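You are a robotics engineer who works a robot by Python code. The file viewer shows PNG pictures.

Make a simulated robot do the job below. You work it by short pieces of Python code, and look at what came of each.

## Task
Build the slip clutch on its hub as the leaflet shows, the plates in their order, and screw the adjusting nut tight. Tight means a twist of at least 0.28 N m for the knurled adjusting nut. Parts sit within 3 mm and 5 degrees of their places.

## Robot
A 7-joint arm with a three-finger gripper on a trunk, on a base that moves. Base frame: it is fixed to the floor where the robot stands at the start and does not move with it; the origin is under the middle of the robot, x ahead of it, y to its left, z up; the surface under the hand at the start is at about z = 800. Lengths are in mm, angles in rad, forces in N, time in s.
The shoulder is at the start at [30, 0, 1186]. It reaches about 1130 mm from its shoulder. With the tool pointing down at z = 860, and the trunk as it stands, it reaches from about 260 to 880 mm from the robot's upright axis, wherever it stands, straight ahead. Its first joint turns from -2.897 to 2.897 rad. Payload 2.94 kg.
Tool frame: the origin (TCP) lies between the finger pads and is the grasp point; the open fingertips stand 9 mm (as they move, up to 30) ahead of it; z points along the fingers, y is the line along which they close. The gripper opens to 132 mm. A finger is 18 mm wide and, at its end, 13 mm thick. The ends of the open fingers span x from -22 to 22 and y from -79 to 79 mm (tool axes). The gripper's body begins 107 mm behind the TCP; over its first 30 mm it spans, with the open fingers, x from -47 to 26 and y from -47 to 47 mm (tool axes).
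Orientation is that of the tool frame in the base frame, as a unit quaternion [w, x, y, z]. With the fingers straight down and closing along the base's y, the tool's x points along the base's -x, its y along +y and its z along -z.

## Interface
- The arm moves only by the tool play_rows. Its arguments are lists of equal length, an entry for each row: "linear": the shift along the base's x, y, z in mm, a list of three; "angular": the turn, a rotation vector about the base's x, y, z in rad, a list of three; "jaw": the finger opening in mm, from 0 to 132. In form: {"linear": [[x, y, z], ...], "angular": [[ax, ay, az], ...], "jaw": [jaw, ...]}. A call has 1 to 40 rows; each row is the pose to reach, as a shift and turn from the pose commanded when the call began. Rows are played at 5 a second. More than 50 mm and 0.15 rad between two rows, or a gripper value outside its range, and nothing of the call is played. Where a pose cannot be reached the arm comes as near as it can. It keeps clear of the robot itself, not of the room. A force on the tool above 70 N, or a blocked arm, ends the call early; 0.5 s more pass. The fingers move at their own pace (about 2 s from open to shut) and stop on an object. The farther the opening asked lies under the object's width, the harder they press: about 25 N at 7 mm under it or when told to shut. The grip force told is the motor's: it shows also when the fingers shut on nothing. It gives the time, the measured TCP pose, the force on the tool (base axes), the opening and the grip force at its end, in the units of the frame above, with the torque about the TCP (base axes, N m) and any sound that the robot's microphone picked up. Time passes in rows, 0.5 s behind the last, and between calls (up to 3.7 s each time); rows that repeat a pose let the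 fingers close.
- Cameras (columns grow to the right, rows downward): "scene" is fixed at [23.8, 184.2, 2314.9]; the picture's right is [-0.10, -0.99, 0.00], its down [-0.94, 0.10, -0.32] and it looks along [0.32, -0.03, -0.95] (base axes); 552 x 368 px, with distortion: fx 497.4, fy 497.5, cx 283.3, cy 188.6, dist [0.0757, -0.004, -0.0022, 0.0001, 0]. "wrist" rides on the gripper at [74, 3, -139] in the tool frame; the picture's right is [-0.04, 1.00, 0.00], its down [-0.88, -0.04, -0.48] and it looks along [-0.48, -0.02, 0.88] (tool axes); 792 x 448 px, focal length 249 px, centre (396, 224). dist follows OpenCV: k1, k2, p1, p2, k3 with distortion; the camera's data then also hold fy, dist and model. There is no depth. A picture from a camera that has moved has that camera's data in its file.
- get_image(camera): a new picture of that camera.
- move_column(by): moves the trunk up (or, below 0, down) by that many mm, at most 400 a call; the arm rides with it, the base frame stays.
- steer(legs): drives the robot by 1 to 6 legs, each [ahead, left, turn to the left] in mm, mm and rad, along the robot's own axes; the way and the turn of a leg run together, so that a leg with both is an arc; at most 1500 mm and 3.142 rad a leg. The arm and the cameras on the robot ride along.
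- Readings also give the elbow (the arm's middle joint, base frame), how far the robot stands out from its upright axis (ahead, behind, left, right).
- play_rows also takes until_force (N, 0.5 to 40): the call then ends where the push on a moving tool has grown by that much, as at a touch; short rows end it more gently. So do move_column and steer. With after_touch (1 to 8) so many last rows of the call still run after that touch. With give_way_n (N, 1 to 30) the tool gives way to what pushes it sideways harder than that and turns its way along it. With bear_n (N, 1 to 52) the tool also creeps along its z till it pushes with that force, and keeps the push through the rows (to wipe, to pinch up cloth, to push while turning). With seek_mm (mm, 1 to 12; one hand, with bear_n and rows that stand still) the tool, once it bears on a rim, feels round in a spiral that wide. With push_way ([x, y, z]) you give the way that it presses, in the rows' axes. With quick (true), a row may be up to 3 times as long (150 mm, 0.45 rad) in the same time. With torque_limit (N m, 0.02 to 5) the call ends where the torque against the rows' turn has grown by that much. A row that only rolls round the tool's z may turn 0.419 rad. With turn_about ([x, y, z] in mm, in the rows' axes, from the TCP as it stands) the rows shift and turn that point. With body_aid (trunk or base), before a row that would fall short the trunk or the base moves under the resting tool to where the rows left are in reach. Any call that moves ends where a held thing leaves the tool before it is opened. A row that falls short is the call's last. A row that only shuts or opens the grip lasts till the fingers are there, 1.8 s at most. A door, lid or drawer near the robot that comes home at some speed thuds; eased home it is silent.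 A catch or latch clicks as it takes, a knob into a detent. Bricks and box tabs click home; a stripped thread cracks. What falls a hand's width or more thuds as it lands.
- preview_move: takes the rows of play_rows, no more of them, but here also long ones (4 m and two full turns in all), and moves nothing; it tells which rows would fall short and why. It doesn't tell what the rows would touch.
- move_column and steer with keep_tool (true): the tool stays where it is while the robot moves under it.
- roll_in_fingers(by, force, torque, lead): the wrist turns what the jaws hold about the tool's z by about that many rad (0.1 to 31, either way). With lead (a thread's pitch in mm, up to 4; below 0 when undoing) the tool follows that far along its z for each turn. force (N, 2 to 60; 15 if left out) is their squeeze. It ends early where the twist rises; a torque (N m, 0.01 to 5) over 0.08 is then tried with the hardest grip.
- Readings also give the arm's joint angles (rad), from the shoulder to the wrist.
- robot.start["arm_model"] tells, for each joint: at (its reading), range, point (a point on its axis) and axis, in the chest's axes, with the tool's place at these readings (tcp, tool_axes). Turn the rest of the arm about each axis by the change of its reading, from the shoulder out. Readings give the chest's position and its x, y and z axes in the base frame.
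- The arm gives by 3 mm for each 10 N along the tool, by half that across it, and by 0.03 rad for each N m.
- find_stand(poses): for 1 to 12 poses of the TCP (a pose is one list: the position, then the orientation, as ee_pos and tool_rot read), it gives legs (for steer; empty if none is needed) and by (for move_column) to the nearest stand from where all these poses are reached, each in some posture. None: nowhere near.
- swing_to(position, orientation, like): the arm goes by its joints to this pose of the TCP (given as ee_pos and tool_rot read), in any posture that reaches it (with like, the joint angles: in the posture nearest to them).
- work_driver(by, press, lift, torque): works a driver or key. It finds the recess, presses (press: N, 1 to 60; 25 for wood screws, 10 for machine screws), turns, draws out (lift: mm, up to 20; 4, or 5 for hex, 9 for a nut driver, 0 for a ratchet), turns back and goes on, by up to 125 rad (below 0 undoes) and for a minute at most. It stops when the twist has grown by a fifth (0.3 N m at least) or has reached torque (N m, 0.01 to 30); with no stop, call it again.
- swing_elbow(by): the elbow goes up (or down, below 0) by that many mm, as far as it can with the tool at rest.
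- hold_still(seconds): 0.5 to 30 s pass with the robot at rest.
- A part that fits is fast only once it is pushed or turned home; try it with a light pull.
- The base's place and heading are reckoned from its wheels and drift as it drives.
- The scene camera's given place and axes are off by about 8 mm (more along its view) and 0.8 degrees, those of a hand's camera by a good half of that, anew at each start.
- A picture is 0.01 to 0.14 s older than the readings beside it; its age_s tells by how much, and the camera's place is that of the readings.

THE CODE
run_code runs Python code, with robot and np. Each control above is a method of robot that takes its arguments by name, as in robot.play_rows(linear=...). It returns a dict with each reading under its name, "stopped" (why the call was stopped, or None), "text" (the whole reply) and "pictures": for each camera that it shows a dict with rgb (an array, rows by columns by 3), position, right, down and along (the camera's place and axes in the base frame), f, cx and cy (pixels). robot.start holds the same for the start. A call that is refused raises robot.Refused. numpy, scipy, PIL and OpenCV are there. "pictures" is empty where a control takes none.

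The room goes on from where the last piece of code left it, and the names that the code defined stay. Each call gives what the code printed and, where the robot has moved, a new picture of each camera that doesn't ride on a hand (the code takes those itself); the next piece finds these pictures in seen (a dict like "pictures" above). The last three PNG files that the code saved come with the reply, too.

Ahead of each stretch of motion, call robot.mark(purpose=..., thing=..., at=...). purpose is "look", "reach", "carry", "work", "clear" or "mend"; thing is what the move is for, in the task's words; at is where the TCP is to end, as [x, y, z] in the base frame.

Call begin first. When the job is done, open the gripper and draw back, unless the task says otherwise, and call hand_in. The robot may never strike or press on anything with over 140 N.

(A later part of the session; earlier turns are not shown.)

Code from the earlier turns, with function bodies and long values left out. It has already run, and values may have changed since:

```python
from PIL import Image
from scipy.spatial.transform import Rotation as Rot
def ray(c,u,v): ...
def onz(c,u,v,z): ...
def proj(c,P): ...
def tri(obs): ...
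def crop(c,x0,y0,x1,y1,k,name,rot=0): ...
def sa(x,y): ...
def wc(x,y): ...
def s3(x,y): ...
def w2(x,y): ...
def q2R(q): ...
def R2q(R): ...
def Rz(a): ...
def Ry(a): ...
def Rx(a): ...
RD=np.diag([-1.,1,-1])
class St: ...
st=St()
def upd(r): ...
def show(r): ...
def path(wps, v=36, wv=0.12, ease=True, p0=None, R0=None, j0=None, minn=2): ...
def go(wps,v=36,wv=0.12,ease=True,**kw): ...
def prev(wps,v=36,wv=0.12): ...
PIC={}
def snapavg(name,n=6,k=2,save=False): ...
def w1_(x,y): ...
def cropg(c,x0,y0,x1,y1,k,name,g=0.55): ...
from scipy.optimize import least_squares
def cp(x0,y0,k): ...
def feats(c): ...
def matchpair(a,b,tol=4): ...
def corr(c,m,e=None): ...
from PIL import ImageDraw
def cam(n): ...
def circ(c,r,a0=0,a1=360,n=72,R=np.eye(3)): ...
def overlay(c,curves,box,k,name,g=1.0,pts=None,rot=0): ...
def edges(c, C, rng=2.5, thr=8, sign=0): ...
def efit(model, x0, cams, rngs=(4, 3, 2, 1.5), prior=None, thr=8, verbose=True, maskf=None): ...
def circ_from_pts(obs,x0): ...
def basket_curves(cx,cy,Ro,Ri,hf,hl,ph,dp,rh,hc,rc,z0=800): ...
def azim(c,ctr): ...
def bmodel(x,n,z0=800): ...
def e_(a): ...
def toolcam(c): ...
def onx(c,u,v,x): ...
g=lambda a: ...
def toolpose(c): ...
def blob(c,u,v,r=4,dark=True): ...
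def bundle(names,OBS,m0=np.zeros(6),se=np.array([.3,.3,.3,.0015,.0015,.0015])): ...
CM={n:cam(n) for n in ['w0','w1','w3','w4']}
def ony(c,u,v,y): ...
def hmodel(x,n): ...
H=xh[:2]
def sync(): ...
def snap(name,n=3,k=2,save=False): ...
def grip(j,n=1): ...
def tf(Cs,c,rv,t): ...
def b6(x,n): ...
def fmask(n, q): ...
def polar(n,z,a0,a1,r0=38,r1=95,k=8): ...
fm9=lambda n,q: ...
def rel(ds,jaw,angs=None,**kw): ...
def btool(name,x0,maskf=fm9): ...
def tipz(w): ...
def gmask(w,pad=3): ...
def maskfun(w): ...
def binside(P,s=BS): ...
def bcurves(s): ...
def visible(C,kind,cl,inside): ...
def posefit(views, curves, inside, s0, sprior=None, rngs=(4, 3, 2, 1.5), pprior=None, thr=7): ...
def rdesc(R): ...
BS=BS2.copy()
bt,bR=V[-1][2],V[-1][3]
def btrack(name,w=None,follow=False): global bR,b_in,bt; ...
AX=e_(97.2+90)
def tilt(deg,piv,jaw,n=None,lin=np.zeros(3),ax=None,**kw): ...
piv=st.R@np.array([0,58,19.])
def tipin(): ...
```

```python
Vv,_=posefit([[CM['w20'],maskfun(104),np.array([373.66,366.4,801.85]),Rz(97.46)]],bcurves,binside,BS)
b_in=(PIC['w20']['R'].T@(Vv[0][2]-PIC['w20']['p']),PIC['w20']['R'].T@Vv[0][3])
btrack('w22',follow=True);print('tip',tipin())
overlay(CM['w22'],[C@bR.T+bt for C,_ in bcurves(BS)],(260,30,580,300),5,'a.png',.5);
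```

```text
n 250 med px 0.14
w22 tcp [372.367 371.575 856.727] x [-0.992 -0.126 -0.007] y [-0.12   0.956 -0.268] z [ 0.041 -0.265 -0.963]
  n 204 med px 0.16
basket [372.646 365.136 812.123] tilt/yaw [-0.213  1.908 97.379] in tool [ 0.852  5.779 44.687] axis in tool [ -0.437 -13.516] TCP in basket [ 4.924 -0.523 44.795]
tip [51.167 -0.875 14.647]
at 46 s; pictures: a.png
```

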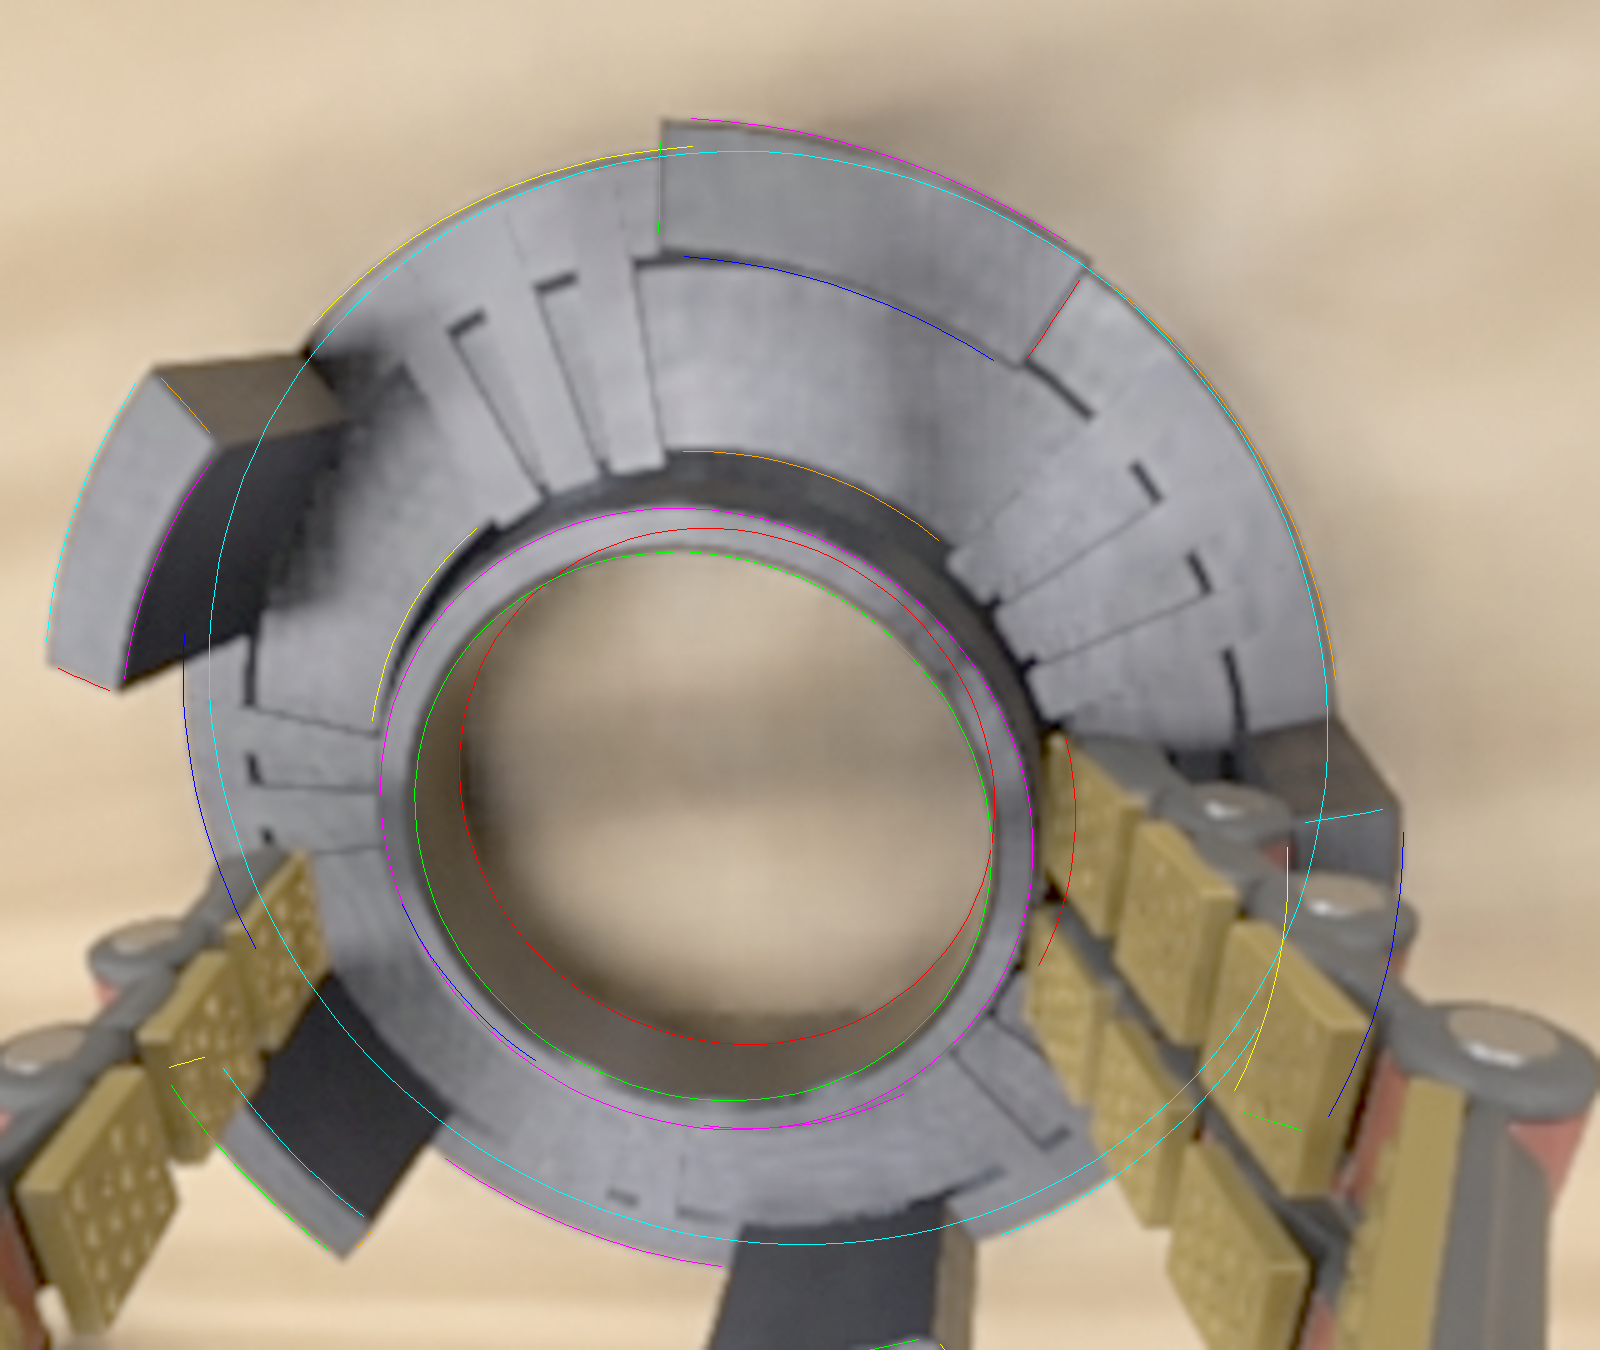

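```python
r=robot.hold_still(seconds=3);upd(r);show(r)
t0=tipin();btrack('w23',follow=True);print('tip',tipin())
def hand_for(t,R,inh): 
    Rh=R@inh[1].T; return np.array(t)-Rh@inh[0],Rh
if tipin()[2]-t0[2]<0.15:
    Rt=Rot.from_rotvec(e_(73.5+90)*np.radians(.6)).as_matrix()@Rz(73.5)
    pA,RA=hand_for([376,355,865],Rz(96),b_in);pB,RB=hand_for([400,275,935],Rz(89),b_in);pC,RC=hand_for([425,200,950],Rz(82),b_in);pD,RD_=hand_for([457,103.5,947],Rt,b_in)
    print(pD);prev([(pA,RA,None),(pB,RB,None),(pC,RC,None),(pD,RD_,None)],v=18)
    go([(pA,RA,None),(pB,RB,None),(pC,RC,None),(pD,RD_,None)],v=18)
    btrack('w24',follow=True);print('tip',tipin())
    overlay(CM['w24'],[circ([*H,848],59.3),circ([*H,868],42.5),circ([*H,899],29.5),circ([*H,914],11.3)],(260,30,580,300),5,'a.png',.8)
```

```text
t 49.0 stop None p [371.8, 372.2, 856.7] q [0.012, -0.062, 0.989, -0.133] F [0.1, 0.2, -19.8] T [0.1, -0.03, 0.04] w 104.1 0.0 J [-0.927, 0.538, 0.457, 1.689, -0.314, 0.665, 1.07]
    {'mean force': [-0.11, 0.02, -19.62]}
w23 tcp [372.392 371.626 856.63 ] x [-0.992 -0.126 -0.007] y [-0.119  0.956 -0.268] z [ 0.041 -0.265 -0.963]
  n 205 med px 0.15
basket [372.683 365.219 811.934] tilt/yaw [-0.236  1.847 97.383] in tool [ 0.848  5.816 44.77 ] axis in tool [ -0.422 -13.549] TCP in basket [ 4.935 -0.532 44.881]
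tip [51.159 -0.883 14.705]
[459.045 108.532 991.826]
every row is in reach
t 53.7 stop None p [460.6, 110.4, 991.3] q [-0.014, 0.144, 0.982, -0.121] F [-0.5, -0.1, -18.9] T [0.06, -0.06, 0.01] w 103.6 0.1 J [-0.368, 0.185, 0.424, 1.93, -0.288, 0.763, 0.885]
    {"joints allow a turn about the tool's z of": [2.094, -3.84]}
w24 tcp [458.849 109.489 991.007] x [-0.958  0.287 -0.007] y [ 0.28   0.929 -0.243] z [-0.063 -0.235 -0.97 ]
  n 249 med px 0.18
basket [456.973 104.632 945.8  ] tilt/yaw [ 0.006  0.288 73.461] in tool [ 0.721  5.955 45.109] axis in tool [ -0.325 -13.661] TCP in basket [ 4.971 -0.477 45.232]
tip [50.858 -0.76  14.882]
at 54 s; pictures: scene, a.png
```

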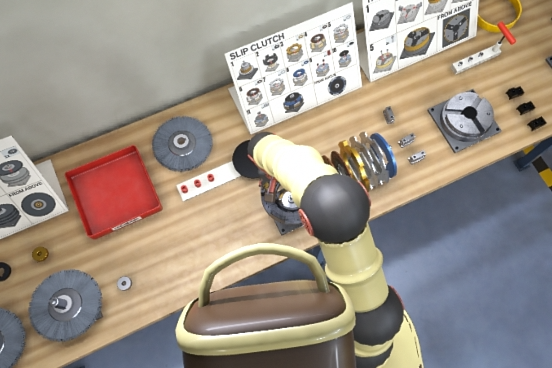

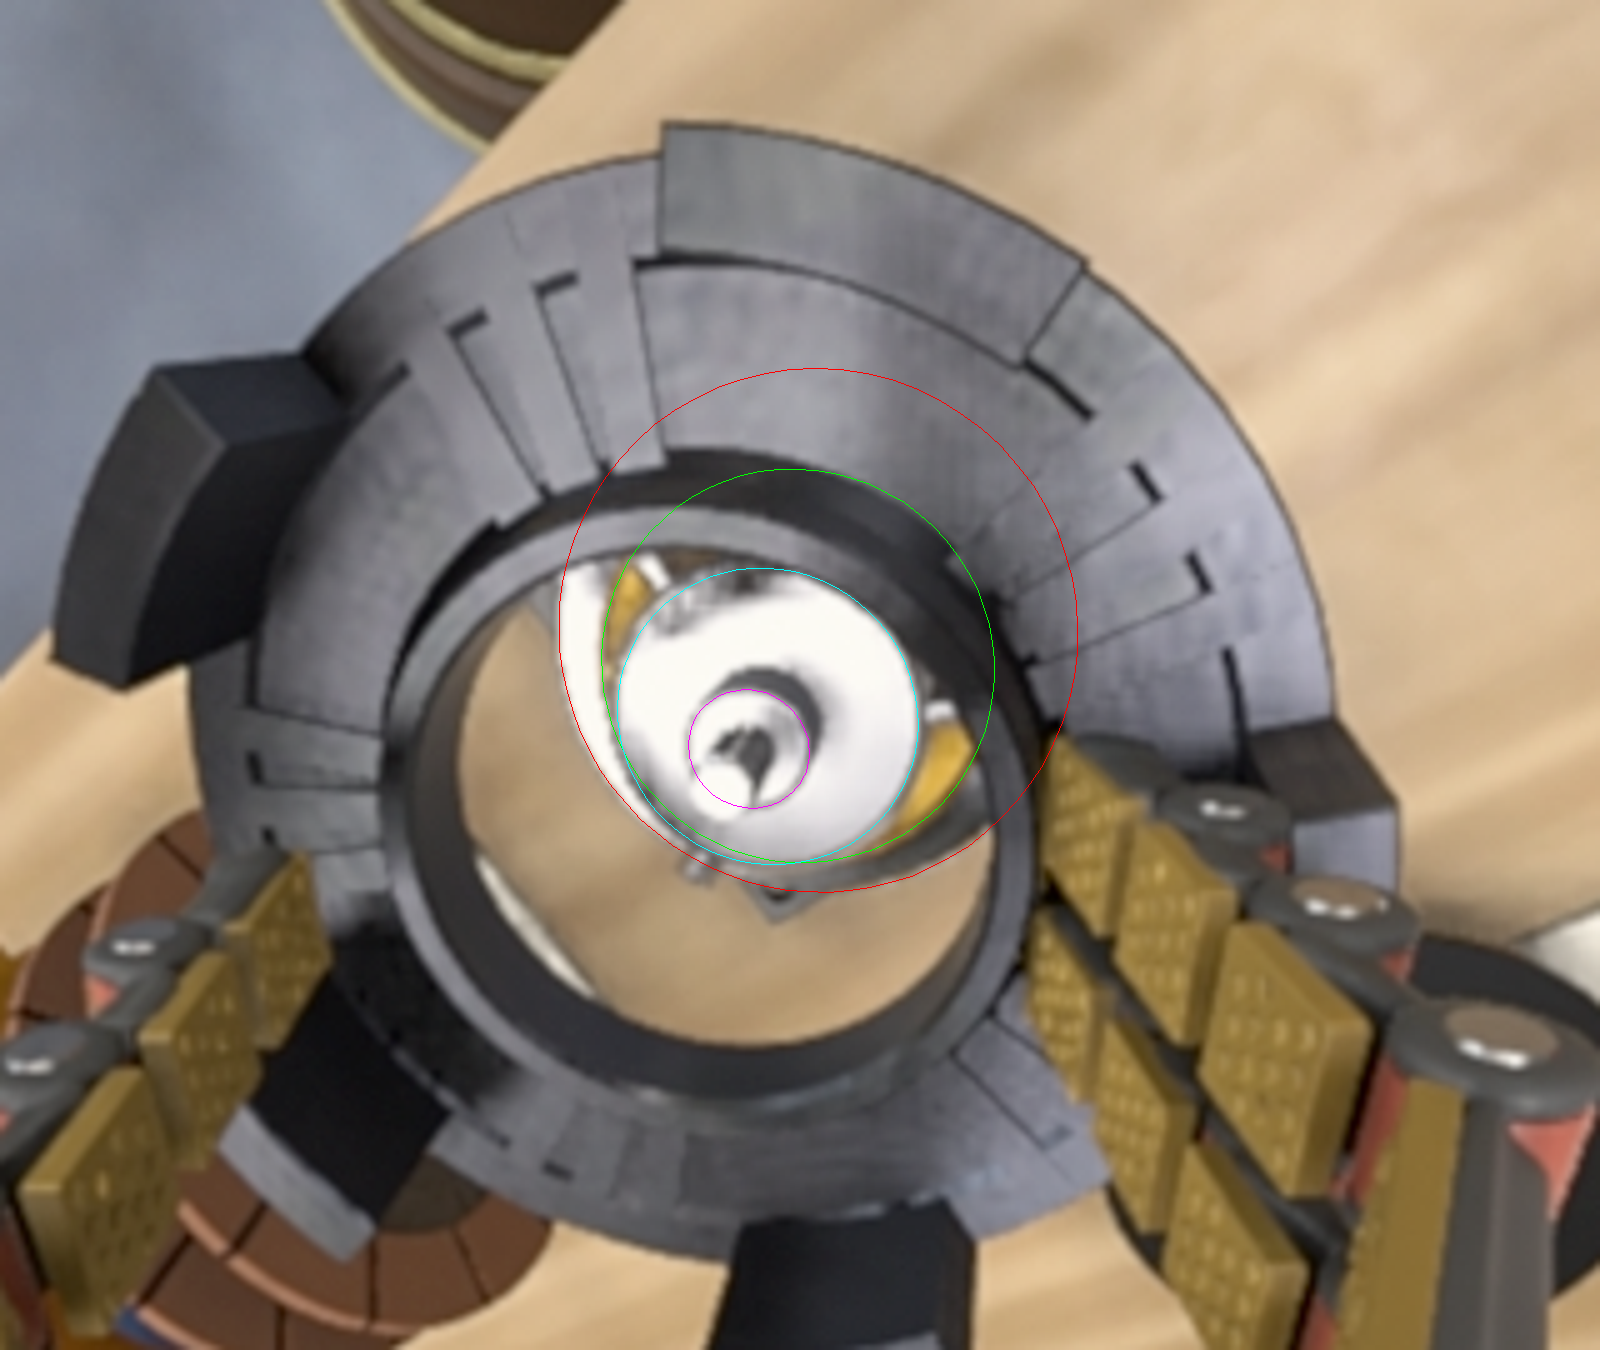

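```python
pD,RD_=hand_for([457,103.6,875],Rt,b_in)
go([(pD,RD_,None)],v=12)
btrack('w25',follow=True);print('tip',tipin())
def hubfit(name,zt=899,rt=29.6,a0=0,a1=360):
    mf=maskfun(st.r['gripper_width'])
    return efit(lambda x,n:[circ([x[0],x[1],x[2]],rt,a0,a1,90)],[*H,zt],{name:CM[name]},prior=[3,3,3],maskf=mf)
xx=hubfit('w25')
overlay(CM['w25'],[circ([*xx[:2],868],42.5),circ(xx,29.6),circ([*xx[:2],914],11.3),circ([*xx[:2],900.5],11.3)],(320,120,480,270),9,'a.png',.8);
```

```text
t 55.9 stop None p [459.6, 107.9, 921.0] q [-0.013, 0.145, 0.981, -0.127] F [-0.1, 0.1, -19.7] T [0.08, -0.09, 0.02] w 103.6 0.1 J [-0.37, 0.286, 0.503, 1.894, -0.353, 0.637, 0.965]
    {"joints allow a turn about the tool's z of": [2.094, -3.84]}
w25 tcp [458.721 107.639 920.011] x [-0.958  0.286 -0.011] y [ 0.279  0.926 -0.254] z [-0.063 -0.247 -0.967]
  n 220 med px 0.21
basket [456.859 102.333 874.667] tilt/yaw [-0.066  0.731 73.598] in tool [ 0.747  6.097 45.277] axis in tool [ -0.334 -13.909] TCP in basket [ 5.075 -0.502 45.406]
tip [50.826 -0.856 14.853]
fit [455.704 103.596 901.394] n 78 med 0.16 sd [0.137 0.09  0.245]
at 56 s; pictures: scene, a.png
```

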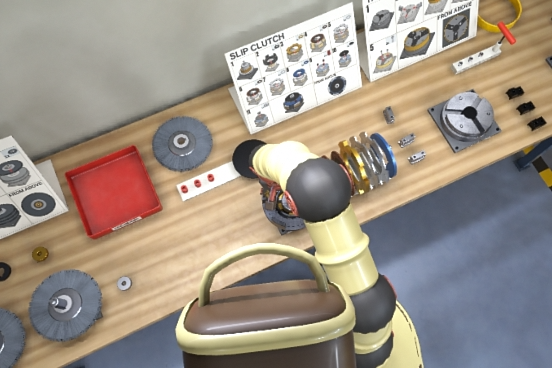

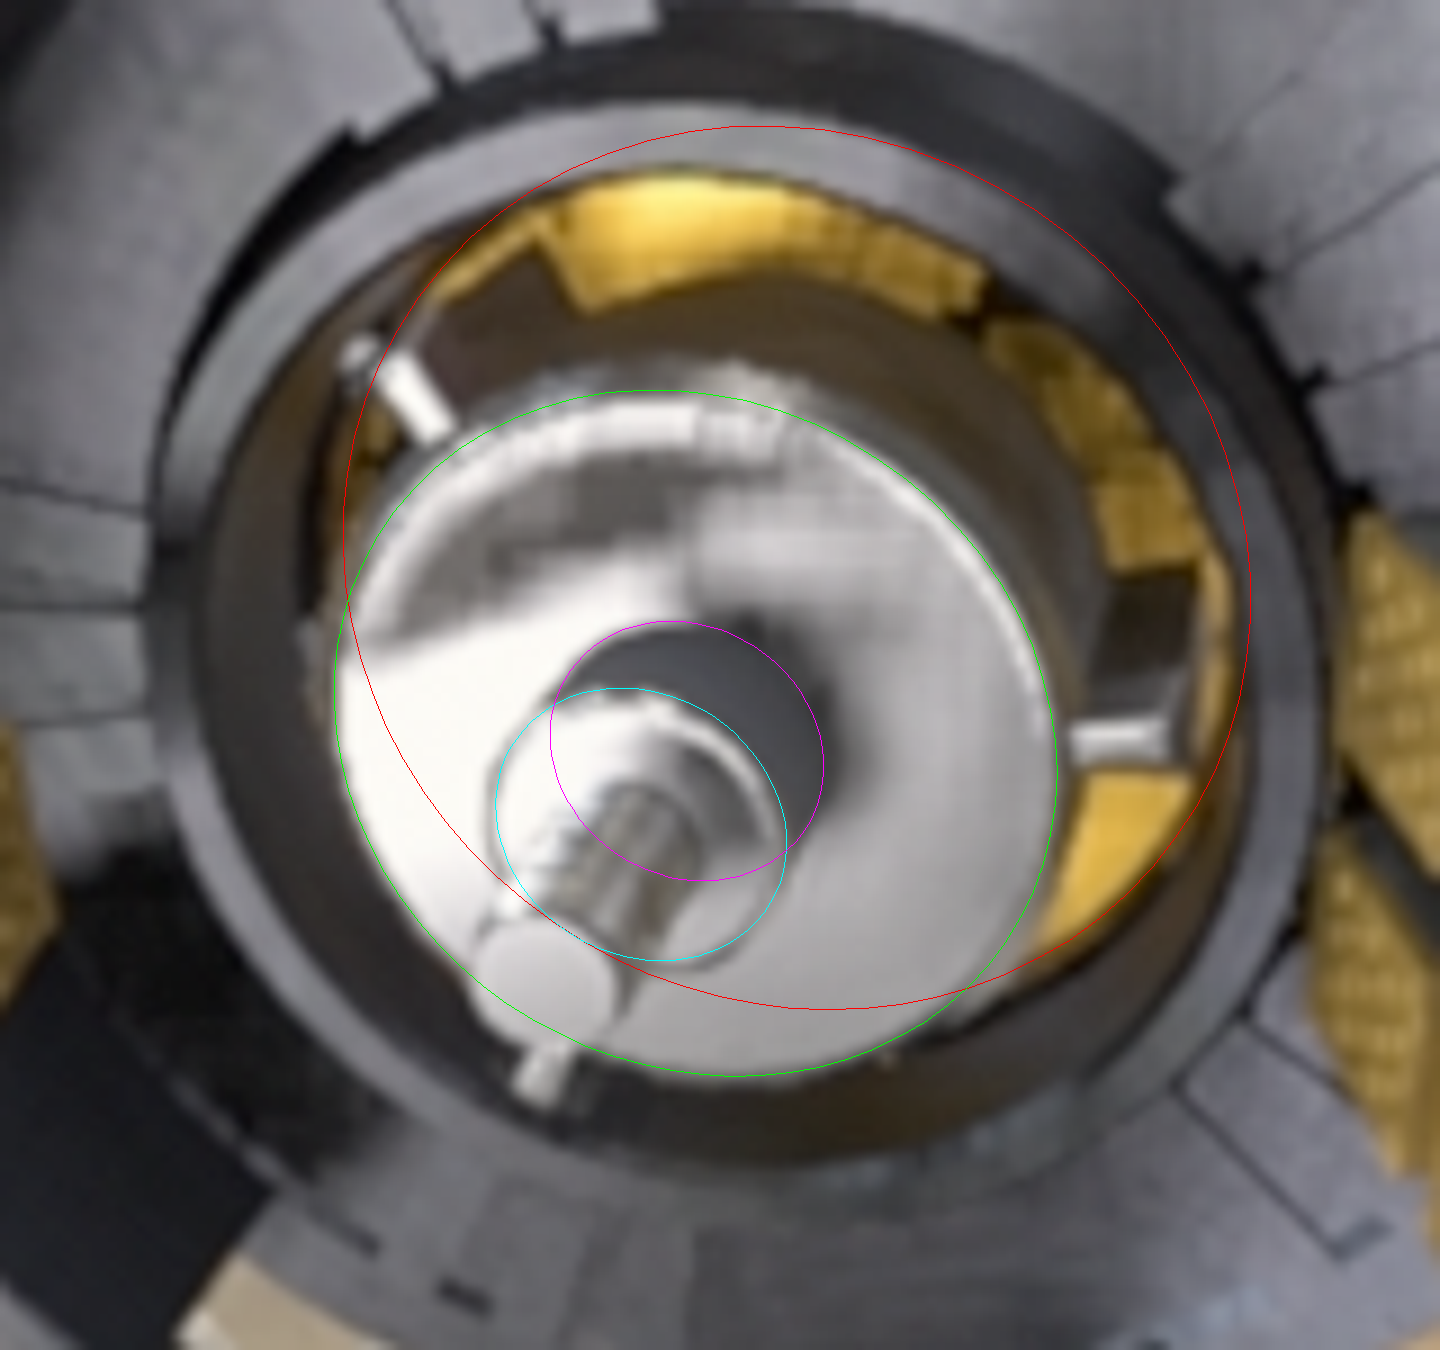

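```python
d=np.array([-.8,1.2,0])
rel([d*min(1,z/3)+[0,0,-z] for z in(1.5,3,5,7,9,11,13,14)],105)
btrack('w26',follow=True);print('tip',tipin())
xx=hubfit('w26')
```

```text
t 57.7 stop None p [458.7, 108.8, 907.4] q [-0.014, 0.145, 0.981, -0.127] F [0.2, 0.3, -20.1] T [0.09, -0.11, -0.01] w 103.6 0.0 J [-0.372, 0.305, 0.517, 1.883, -0.363, 0.611, 0.983]
    {"joints allow a turn about the tool's z of": [2.094, -4.014]}
w26 tcp [457.937 109.234 906.639] x [-0.958  0.287 -0.009] y [ 0.28   0.926 -0.253] z [-0.065 -0.245 -0.967]
  n 206 med px 0.24
basket [456.    103.943 861.284] tilt/yaw [-0.019  0.616 73.547] in tool [ 0.731  6.056 45.295] axis in tool [ -0.304 -13.959] TCP in basket [ 5.16  -0.511 45.409]
tip [50.883 -0.867 14.815]
fit [455.706 104.492 901.44 ] n 72 med 0.23 sd [0.116 0.094 0.221]
at 58 s; pictures: scene
```

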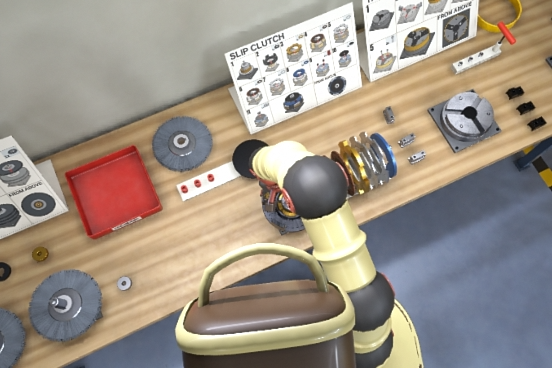

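```python
AX=e_(73.5+90);piv=st.R@np.array([0,58,19.])
zs=(2,5,8,10.5,12.5,14,16,18,19.5,20,20);an=(0,0,0,0,0,0,-.3,-.8,-1.5,-2.5,-3.5)
rel([[0,.2,-z] for z in zs],105,[AX*np.radians(a) for a in an],turn_about=piv.tolist())
bt=bt-[0,0,13];btrack('w27');print('tip',tipin())
```

```text
t 60.2 stop None p [458.9, 108.6, 892.4] q [-0.012, 0.142, 0.986, -0.091] F [-1.6, -1.5, 1.0] T [0.13, -0.06, 0.06] w 105.2 0.1 J [-0.335, 0.319, 0.531, 1.89, -0.302, 0.524, 0.894]
    {"joints allow a turn about the tool's z of": [2.094, -3.84]}
w27 tcp [460.886 108.447 891.054] x [-0.959  0.285 -0.   ] y [ 0.28   0.943 -0.183] z [-0.052 -0.175 -0.983]
  n 208 med px 0.22
basket [457.556 104.709 851.158] tilt/yaw [ 0.035 -0.216 73.691] in tool [ 2.131  2.832 40.052] axis in tool [ -0.1   -10.658] TCP in basket [ 4.66  -2.08  39.883]
tip [52.98  -2.318 12.346]
at 60 s; pictures: scene
```

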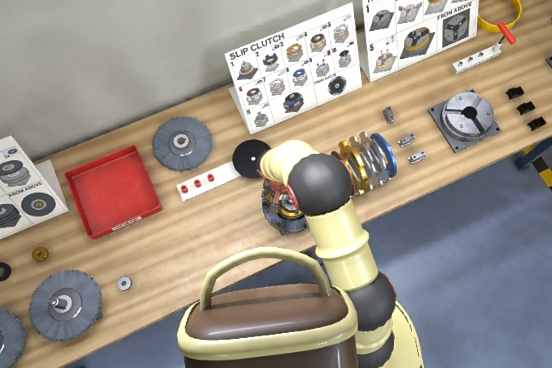

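```python
for n in ['w0','w1','w3']: CM[n]=cam(n)
r0=cp(160,90,6);r1=cp(90,0,5);r3=cp(0,140,5)
def T3(d): 
    P,e=tri([(CM[n],*uv) for n,uv in d.items()]);return P,np.abs(e).max()
print('brass far tab, start corner +y face',T3({'w0':r0(437,702),'w1':r1(755,292),'w3':r3(273,612)}))
print('brass far tab, start corner -y face',T3({'w0':r0(392,712),'w1':r1(673,298),'w3':r3(222,630)}))
print('brass notch corner +y',T3({'w0':r0(470,697),'w1':r1(812,324),'w3':r3(386,590)}))
print('brass near tab corner -y',T3({'w0':r0(360,545),'w3':r3(195,362)}))
print('brass near tab far end +y',T3({'w0':r0(470,428),'w3':r3(497,145)}))
print('steel1 tab',T3({'w0':r0(308,752),'w1':r1(467,330),'w3':r3(95,683)}))
print('steel2 tab',T3({'w0':r0(205,788),'w1':r1(260,366)}))
print('fr1 groove',T3({'w0':r0(667,582),'w1':r1(1213,214),'w3':r3(700,412)}))
print('fr2 groove',T3({'w0':r0(570,628),'w1':r1(1002,248),'w3':r3(548,472)}))
print('fr1 groove2',T3({'w1':r1(1266,485),'w3':r3(838,598)}))
print('fr2 groove2',T3({'w1':r1(1073,512),'w3':r3(693,650)}))
print('rack end',T3({'w0':r0(995,660),'w1':r1(1452,590)}),T3({'w0':r0(832,360),'w1':r1(1365,53),'w3':r3(1158,42)}))
print('rack wall top',T3({'w0':r0(775,420),'w3':r3(1038,128)}))
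```

```text
brass far tab, start corner +y face (array([512.875, -99.195, 976.611]), np.float64(1.2))
brass far tab, start corner -y face (array([ 516.381, -112.278,  975.73 ]), np.float64(0.6))
brass notch corner +y (array([517.286, -97.604, 964.259]), np.float64(0.5))
brass near tab corner -y (array([ 478.221, -124.827,  947.816]), np.float64(0.9))
brass near tab far end +y (array([ 458.658, -120.213,  889.673]), np.float64(0.4))
steel1 tab (array([ 527.383, -141.893,  975.76 ]), np.float64(1.1))
steel2 tab (array([ 539.369, -175.637,  974.617]), np.float64(0.3))
fr1 groove (array([490.236, -39.649, 950.529]), np.float64(0.4))
fr2 groove (array([501.98 , -71.884, 951.279]), np.float64(1.3))
fr1 groove2 (array([526.212, -26.878, 957.57 ]), np.float64(0.3))
fr2 groove2 (array([537.394, -59.529, 957.736]), np.float64(0.7))
rack end (array([570.373,   7.189, 818.295]), np.float64(0.2)) (array([458.786, -35.714, 801.789]), np.float64(1.3))
rack wall top (array([471.655, -47.616, 837.754]), np.float64(0.1))
at 60 s; pictures: none, as the robot has not moved
```

```python
UA=e_(19.5);NA=e_(-70.5);ZA=np.array([0,0,1.])
RK=np.array([ZA,-UA,NA]).T   # plate frame in the rack: x up, y toward the robot, z to the right
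print(np.linalg.det(RK))
if np.linalg.det(RK)<0: RK=np.array([ZA,UA,NA]).T
print(RK)
def seg(a,b,n): return np.linspace(a,b,n)
def outline(kind,s):
    # list of (points, outward normals)
    L=[]
    def arc(r,a0,a1,n,sg): C=circ([0,0,0],r,a0,a1,n);L.append((C,sg*C/r))
    if kind=='tab':
        Ro,Rn,ht,rh,t=s
        for i in range(5):
            a=72*i;arc(Ro,a-ht+1.5,a+ht-1.5,18,1);arc(Rn,a+ht+2,a+72-ht-2,11,1)
            for sg in(-1,1): L.append((np.linspace(Rn+2,Ro-2,6)[:,None]*e_(a+sg*ht),np.tile(e_(a+sg*(ht+90)),(6,1))))
        arc(rh,0,358,90,-1)
    else:
        Ro,rn,hw,rh,t=s
        arc(Ro,0,358,140,1)
        for i in range(3):
            a=120*i;arc(rh,a+14,a+106,20,-1)
            for sg in(-1,1): L.append((np.linspace(rh+1.5,rn-1.5,4)[:,None]*e_(a)+sg*hw*e_(a+90),np.tile(-sg*e_(a+90),(4,1))))
            L.append((rn*e_(a)+np.linspace(-hw+1.5,hw-1.5,4)[:,None]*e_(a+90),np.tile(-e_(a),(4,1))))
    return L
def in2d(kind,s,P,m=0.):
    r=np.hypot(P[...,0],P[...,1]);a=np.degrees(np.arctan2(P[...,1],P[...,0]))
    if kind=='tab':
        a=(a+36)%72-36;return (r>s[3]+m)&((r<s[1]-m)|((r<s[0]-m)&(abs(a)<s[2]-m*.7)))
    a=np.radians((a+60)%120-60);return (r<s[0]-m)&(r>s[3]+m)&~((r*np.cos(a)<s[1]+m)&(abs(r*np.sin(a))<s[2]+m))
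def occl(pl,P,cpos,m):
    Pl=(P-pl['t'])@pl['R'];cl=(cpos-pl['t'])@pl['R'];d=cl-Pl;t=pl['s'][4];out=np.zeros(len(P),bool)
    for z in np.linspace(-t/2+.3,t/2-.3,4):
        k=(z-Pl[:,2])/np.where(abs(d[:,2])<1e-6,1e-6,d[:,2]);out|=(k>0)&(k<1)&in2d(pl['kind'],pl['s'],Pl+d*k[:,None],m)
    return out
def pcurves(kind,s): return [(C+[0,0,f*s[4]/2],N,f) for C,N in outline(kind,s) for f in(-1,1)]
def pworld(pl): return [C@pl['R'].T+pl['t'] for C,_,_ in pcurves(pl['kind'],pl['s'])]
PL={}
def mk(kind,s,n,z,ph,u=480): return dict(kind=kind,s=np.array(s,float),t=UA*u+NA*n+ZA*z,R=RK@Rz(ph))
def ppos(pl): 
    Rr=RK.T@pl['R'];return 'u %.1f n %.1f z %.1f lean %.2f yaw %.2f ph %.1f'%(pl['t']@UA,pl['t']@NA,pl['t'][2],np.degrees(Rr[0,2]),np.degrees(Rr[1,2]),np.degrees(np.arctan2(Rr[1,0],Rr[0,0]))),pl['s']
def pfit(key,views,pprior=(5,5,5,2,2,8),sprior=None,rngs=(3,2.5,2,1.5),others=None,extra=None,thr=7):
    pl=PL[key];t0,R0,s0=pl['t'].copy(),pl['R'].copy(),pl['s'].copy();x=np.zeros(11)
    sp=np.full(5,1e-3) if sprior is None else np.array(sprior,float)
    def get(x): return t0+R0@x[:3],R0@Rot.from_rotvec(np.radians(x[3:6])).as_matrix(),s0+x[6:]
    for rng in rngs:
        pl['t'],pl['R'],pl['s']=get(x);E=[]
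        for c,mf in views:
            e=[];cl=(c['position']-pl['t'])@pl['R']
            for C,N,f in pcurves(pl['kind'],pl['s']):
                Wp=C@pl['R'].T+pl['t'];q,nn,ok=edges(c,Wp,rng,thr);d=cl-C;d/=np.linalg.norm(d,axis=1)[:,None]
                fv=d[:,2]*f>0.03;wv=(d*N).sum(1)
                ok&=(fv&(wv<-.0))|(wv>.25)
                ok&=~occl(pl,Wp,c['position'],.6)
                for k in (PL if others is None else others):
                    if k!=key: ok&=~occl(PL[k],Wp,c['position'],-2.)
                if extra: ok&=extra(Wp,c)
                if mf: ok&=mf(0,q)
                e.append((q,nn,ok))
            ok=np.concatenate([a[2] for a in e]);E.append((np.vstack([a[0] for a in e])[ok],np.vstack([a[1] for a in e])[ok],ok))
        def res(x):
            t,R,s=get(x);C=np.vstack([a for a,_,_ in pcurves(pl['kind'],s)])@R.T+t
            return np.concatenate([((proj(c,C[ok])-q)*nn).sum(1)/.3 for (c,_),(q,nn,ok) in zip(views,E) if ok.any()]+[x[:6]/pprior,x[6:]/sp])
        so=least_squares(res,x,loss='cauchy');x=so.x
    pl['t'],pl['R'],pl['s']=get(x)
    print(key,*ppos(pl),'n',len(so.fun),'med',round(np.median(abs(so.fun))*.3,2),'sd',np.round(np.sqrt(np.diag(np.linalg.pinv(so.jac.T@so.jac)))[:6],2))
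def onplane(c,u,v,p,nrm): d=ray(c,u,v);return c['position']+d*((p-c['position'])@nrm)/(d@nrm)
for nm,uv in dict(n1=r3(1015,232),n2=r3(1205,440),n3=r3(962,478),top=r3(688,320),near=r3(900,72),far=r3(1030,690),h1=r3(925,320),h2=r3(1130,300),h3=r3(1080,507)).items():
    P=onplane(CM['w3'],*uv,NA*198.5,NA);print(nm,round(P@UA,1),round(P[2],1))
```

```text
1.0
[[ 0.    -0.943  0.334]
 [ 0.    -0.334 -0.943]
 [ 1.    -0.     0.   ]]
n1 446.7 869.7
n2 509.6 864.0
n3 482.4 923.7
top 435.1 942.4
near 408.3 866.3
far 522.6 945.7
h1 453.5 904.7
h2 472.2 854.1
h3 501.9 906.6
at 60 s; pictures: none, as the robot has not moved
```

```python
PL['f1']=mk('key',[75,40,5.5,31,5],201,884,-3)
PL['f2']=mk('key',[75,40,5.5,31,5],236,884,-3)
PL['br']=mk('tab',[89.4,76.5,21,53.5,12],271.5,891.5,-2)
PL['s1']=mk('tab',[89.4,76.5,21,53.5,4],307.5,891,-2)
PL['s2']=mk('tab',[89.4,76.5,21,53.5,4],343,890,-2)
PL['bl']=mk('key',[75,40,5.5,31,8],379,884,-3)
m132=maskfun(132)
VW=[(CM[n],m132) for n in['w0','w1','w3']]
hi=lambda P,c:P[:,2]>848
for k in PL: pfit(k,VW,sprior=[2,2,1.5,2,2],rngs=(4,3,2.5,2,1.5),extra=hi)
def povl(c,keys,box,k,name,g=.7):
    x0,y0,x1,y1=box
    im=Image.fromarray((255*(c['rgb']/255.)**g).astype(np.uint8)).crop(box).resize(((x1-x0)*k,(y1-y0)*k),Image.BICUBIC);d=ImageDraw.Draw(im)
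    for key,col in zip(keys,['red','lime','cyan','magenta','yellow','white']):
        pl=PL[key];cl=(c['position']-pl['t'])@pl['R']
        for C,N,f in pcurves(pl['kind'],pl['s']):
            Wp=C@pl['R'].T+pl['t'];dd=cl-C;ok=((dd[:,2]*f>0)|((dd*N).sum(1)>0))&~occl(pl,Wp,c['position'],.6)
            for k2 in keys:
                if k2!=key: ok&=~occl(PL[k2],Wp,c['position'],0)
            ok&=(Wp-c['position'])@c['along']>10
            for q in (proj(c,Wp[ok])+.5-[x0,y0])*k if ok.any() else []: d.ellipse([q[0]-1.2,q[1]-1.2,q[0]+1.2,q[1]+1.2],fill=col)
    im.save(name)
povl(CM['w3'],list(PL),(0,140,290,340),5,'a.png');povl(CM['w1'],list(PL),(90,0,400,200),5,'b.png')
```

```text
f1 u 479.9 n 201.3 z 883.1 lean -0.17 yaw 0.24 ph -4.9 [74.128 38.893  5.473 32.721  4.043] n 508 med 0.25 sd [0.11 0.08 0.07 0.06 0.07 0.24]
f2 u 480.2 n 236.4 z 883.1 lean 0.16 yaw 0.22 ph -5.7 [74.355 42.906  5.769 33.46   3.993] n 337 med 0.19 sd [0.16 0.08 0.09 0.06 0.08 0.24]
br u 480.4 n 271.8 z 893.9 lean 0.46 yaw 0.09 ph -0.1 [88.768 74.557 19.735 53.924 12.594] n 412 med 0.15 sd [0.11 0.06 0.09 0.06 0.07 0.08]
s1 u 480.3 n 305.9 z 894.2 lean 0.02 yaw 0.17 ph 0.1 [88.747 74.724 20.383 53.39   4.552] n 300 med 0.17 sd [0.15 0.11 0.18 0.1  0.14 0.11]
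s2 u 480.3 n 340.4 z 893.2 lean -2.11 yaw 0.60 ph -0.7 [89.495 76.112 21.629 50.995  0.021] n 308 med 0.14 sd [0.16 0.09 0.15 0.1  0.11 0.1 ]
bl u 479.6 n 374.9 z 884.7 lean 0.04 yaw 0.04 ph -0.7 [74.095 40.     5.5   33.529  7.994] n 166 med 0.1 sd [0.44 0.28 0.55 0.32 0.43 5.14]
at 60 s; pictures: a.png, b.png
```

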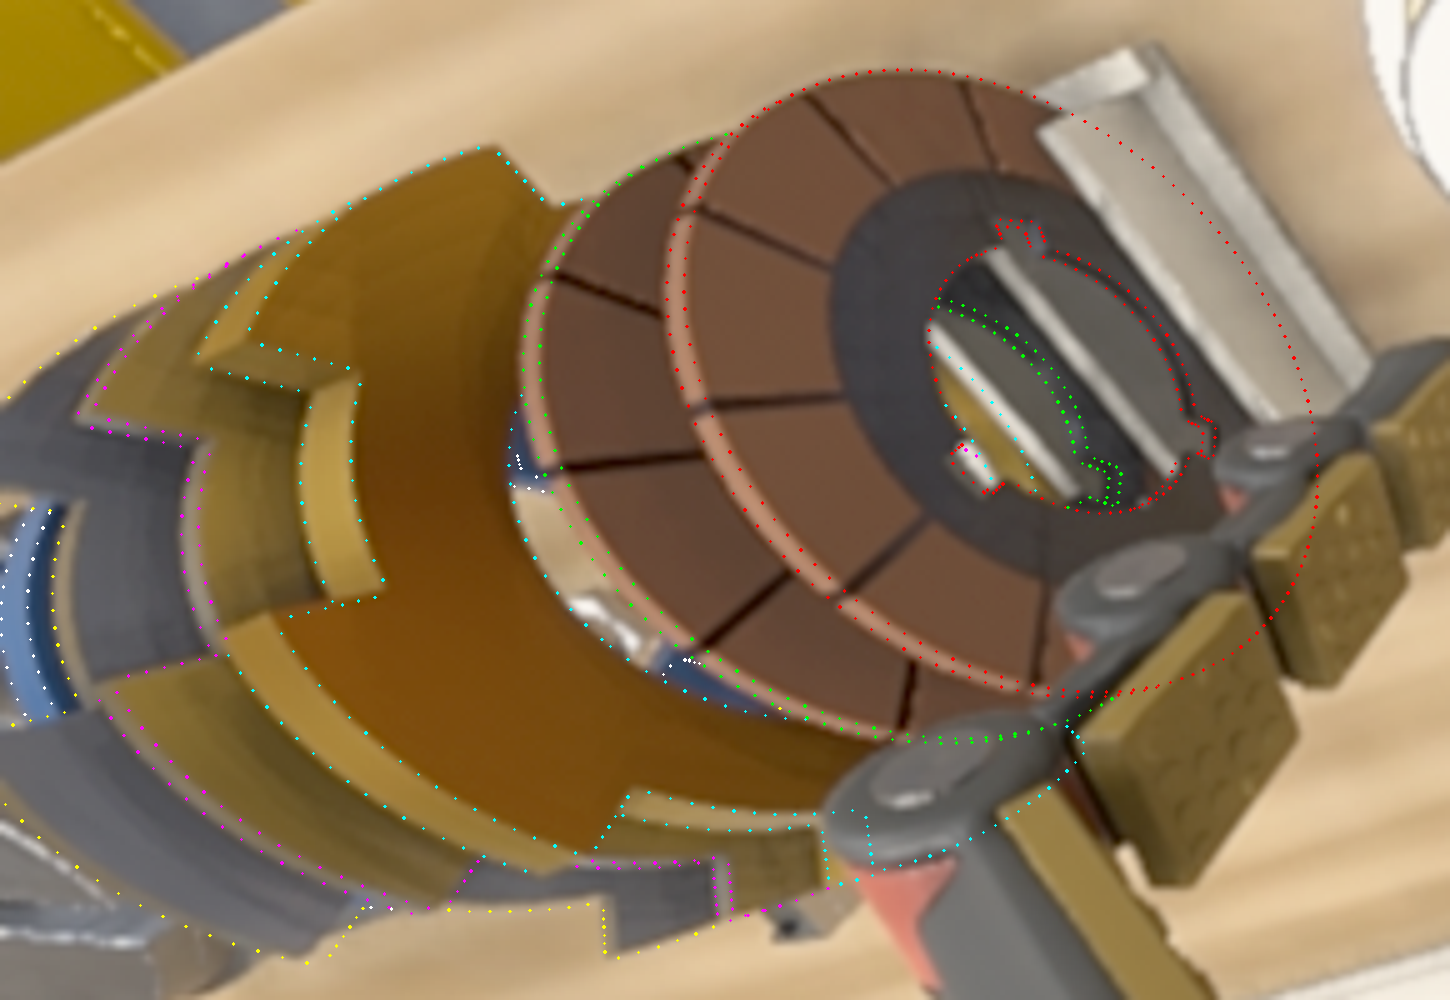

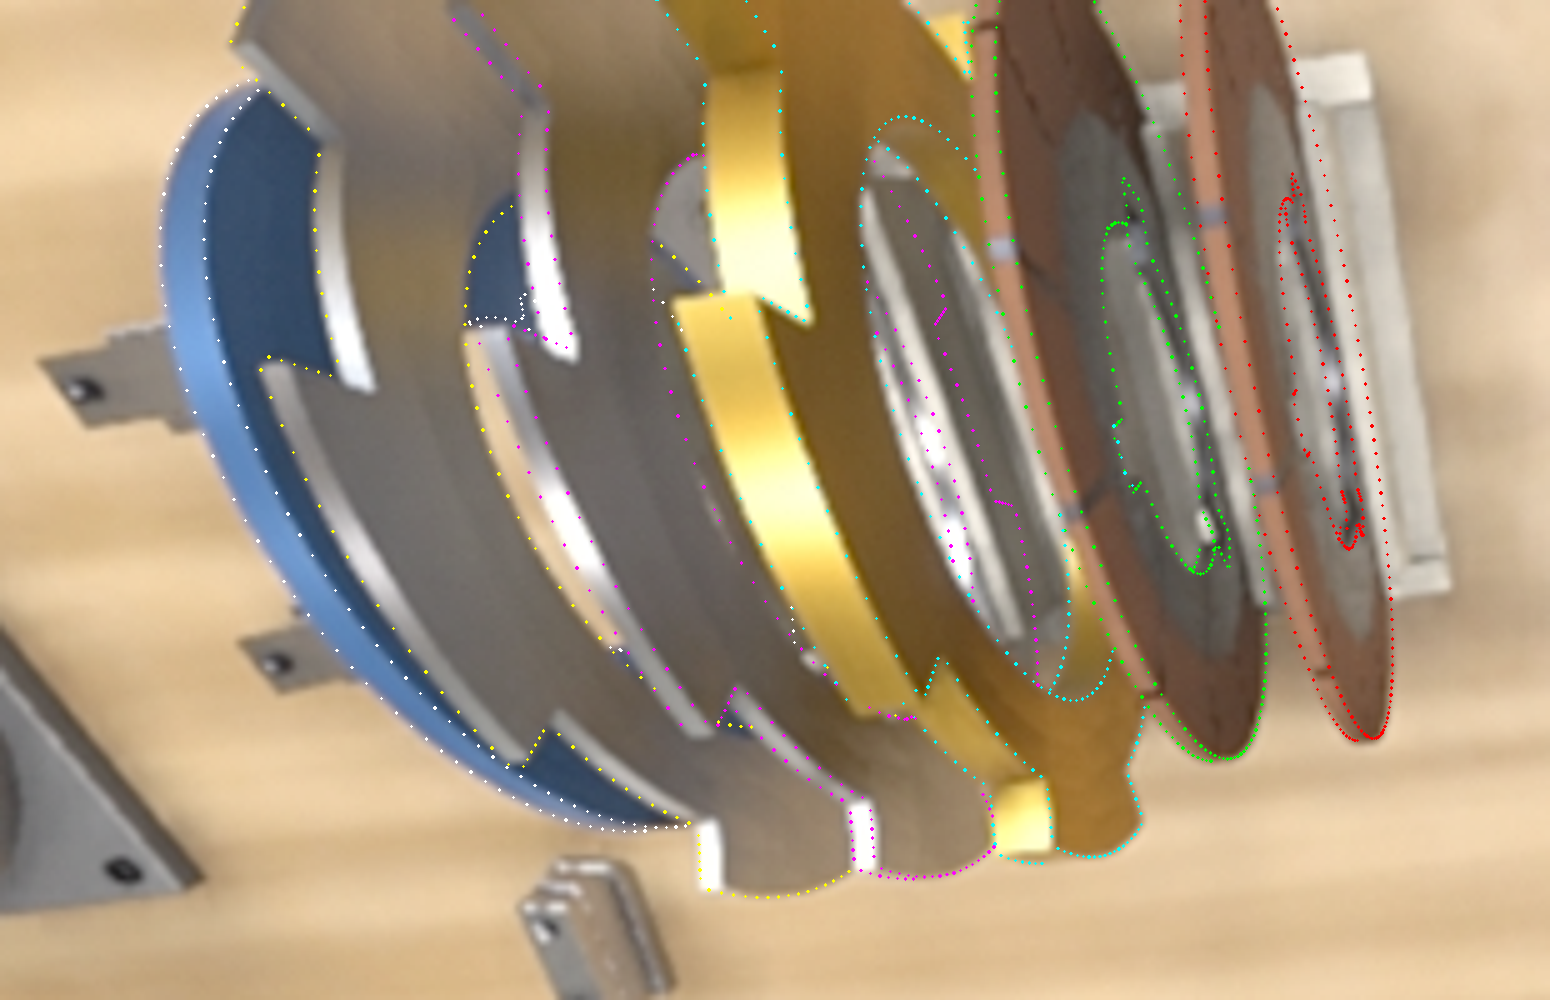

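```python
def Rtool(Rp,al): return Rp@np.array([e_(al+90),[0,0,-1],-e_(al)]).T
Rk0=Rtool(RK,0)
robot.mark(purpose='clear',thing='basket',at=[466,85,1010])
piv=st.p+st.R@np.array([0,58,19.])
R1=Rot.from_rotvec(AX*np.radians(-5)).as_matrix()@st.R
p1=piv-R1@np.array([0,58,19.])+[0,0,4]-e_(73.5)*.5
go([(p1,R1,105),(p1+[0,0,45],R1,105),([459,103,965],Rz(-4)@RD,105),([466,88,1010],Rz(8)@RD,80)],v=22,wv=.07)
btrack('w28',w=80)
Image.fromarray(PIC['w28']['rgb']).resize((1584,896),Image.BICUBIC).save('a.png')
```

```text
t 63.0 stop None p [463.3, 86.6, 1008.7] q [0.004, -0.069, 0.998, -0.007] F [0.1, -0.5, 0.4] T [-0.02, 0.0, 0.0] w 80.1 0.0 J [-0.208, 0.086, 0.417, 2.021, -0.024, 0.609, 0.087]
    {"joints allow a turn about the tool's z of": [2.793, -2.967]}
w28 tcp [ 463.378   88.166 1006.211] x [-0.99  -0.14  -0.005] y [-0.139  0.99  -0.016] z [ 0.007 -0.015 -1.   ]
  n 200 med px 0.24
basket [457.006 104.386 850.015] tilt/yaw [-0.048  0.43  73.668] in tool [  4.764  19.405 155.889] axis in tool [-0.276 -0.468] TCP in basket [-14.863 -11.131 156.064]
at 63 s; pictures: scene, a.png
```

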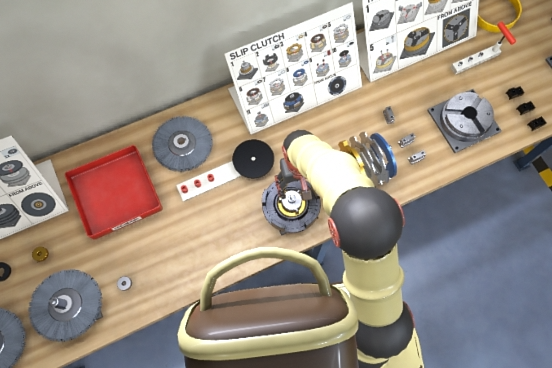

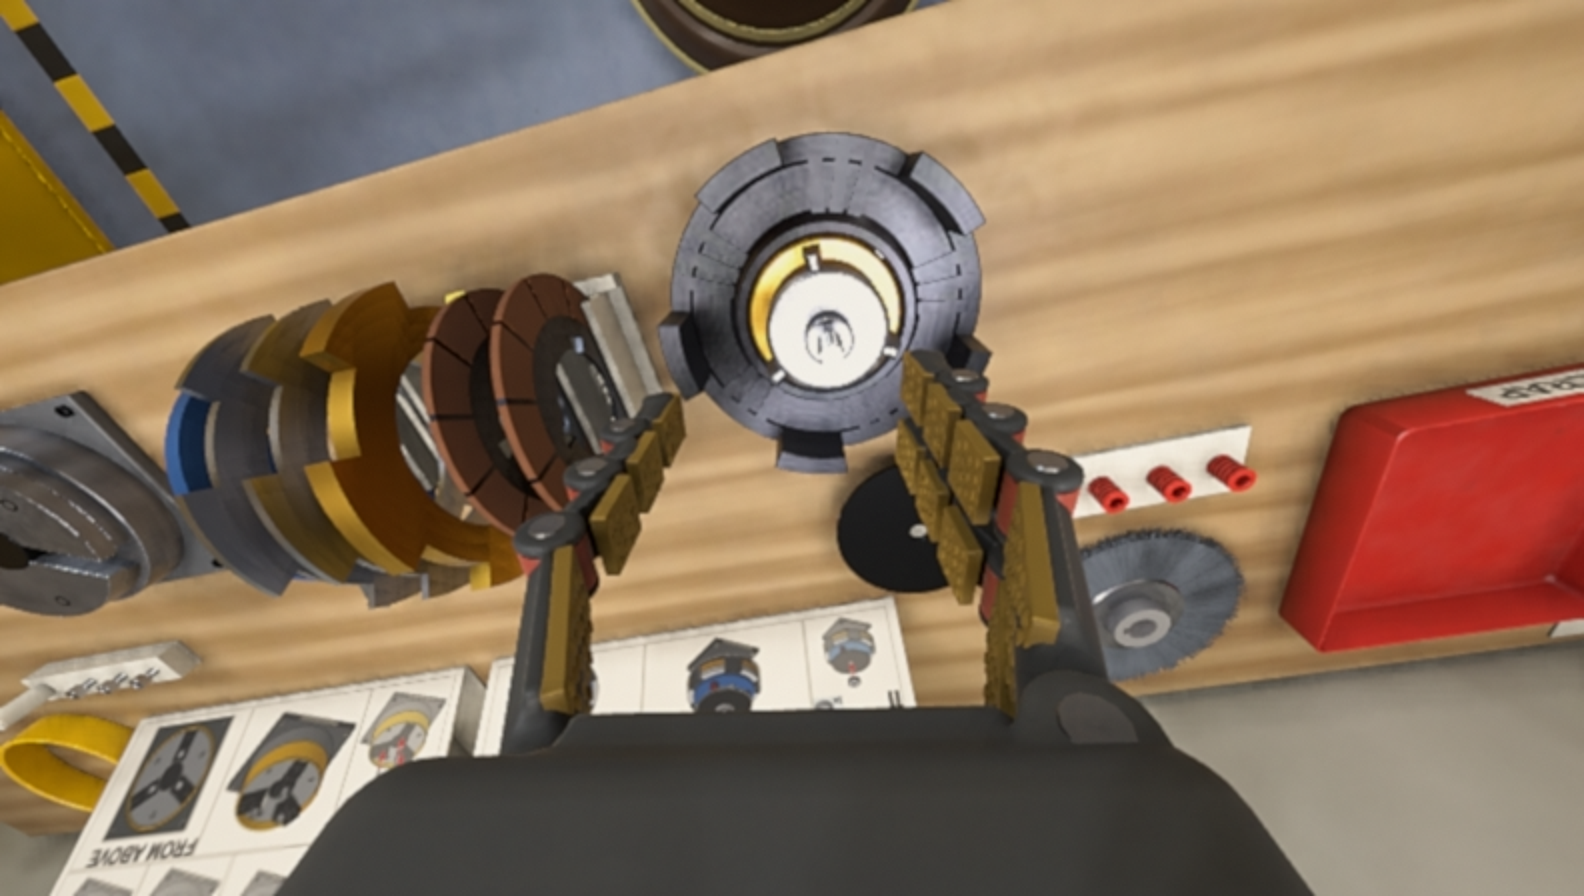

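```python
BT,BR=bt.copy(),Rz(73.7)
cropg(PIC['w28'],365,110,465,210,12,'a.png',1.3)
H3=np.array([457.0,104.0,0])
def Rflat(az,tilt): # plate frame with its x at azimuth az, the hand's side raised by tilt
    return Rot.from_rotvec(e_(109.6-90)*np.radians(tilt)).as_matrix()@Rz(az)
def tool_on_plate(t,Rp,al,rt): return np.array(t)+Rp@(e_(al)*rt),Rtool(Rp,al)
pg,Rg=tool_on_plate(PL['br']['t'],RK,0,77.5)
pp,Rp_=tool_on_plate(H3+[0,0,880],Rflat(109.6,7),0,77.5)
print(pg,pp,Rp_)
def longprev(wps):
    rows=dict(linear=[list(map(float,p-st.p)) for p,R in wps],angular=[list(Rot.from_matrix(R@st.R.T).as_rotvec()) for p,R in wps],jaw=[20.]*len(wps))
    print(robot.preview_move(**rows)['text'])
mid=[tool_on_plate(c,Rflat(109.6,t),0,77.5) for c,t in[([540,-90,1080],90),([505,-10,1085],60),([475,60,1050],30),([457,104,975],10)]]
longprev([(pg+[0,0,70],Rg),(pg,Rg)]+mid+[(pp,Rp_),(pp+e_(109.6)*70,Rp_)])
print(robot.find_stand(poses=[list(map(float,pp))+R2q(Rp_)])['text'])
```

```text
[543.52  -95.82  971.402] [431.196 176.465 889.445] [[-0.942 -0.041  0.333]
 [-0.335  0.115 -0.935]
 [ 0.    -0.993 -0.122]]
every row is in reach
legs: []
by: 0.0
at 63 s; pictures: scene, a.png
```

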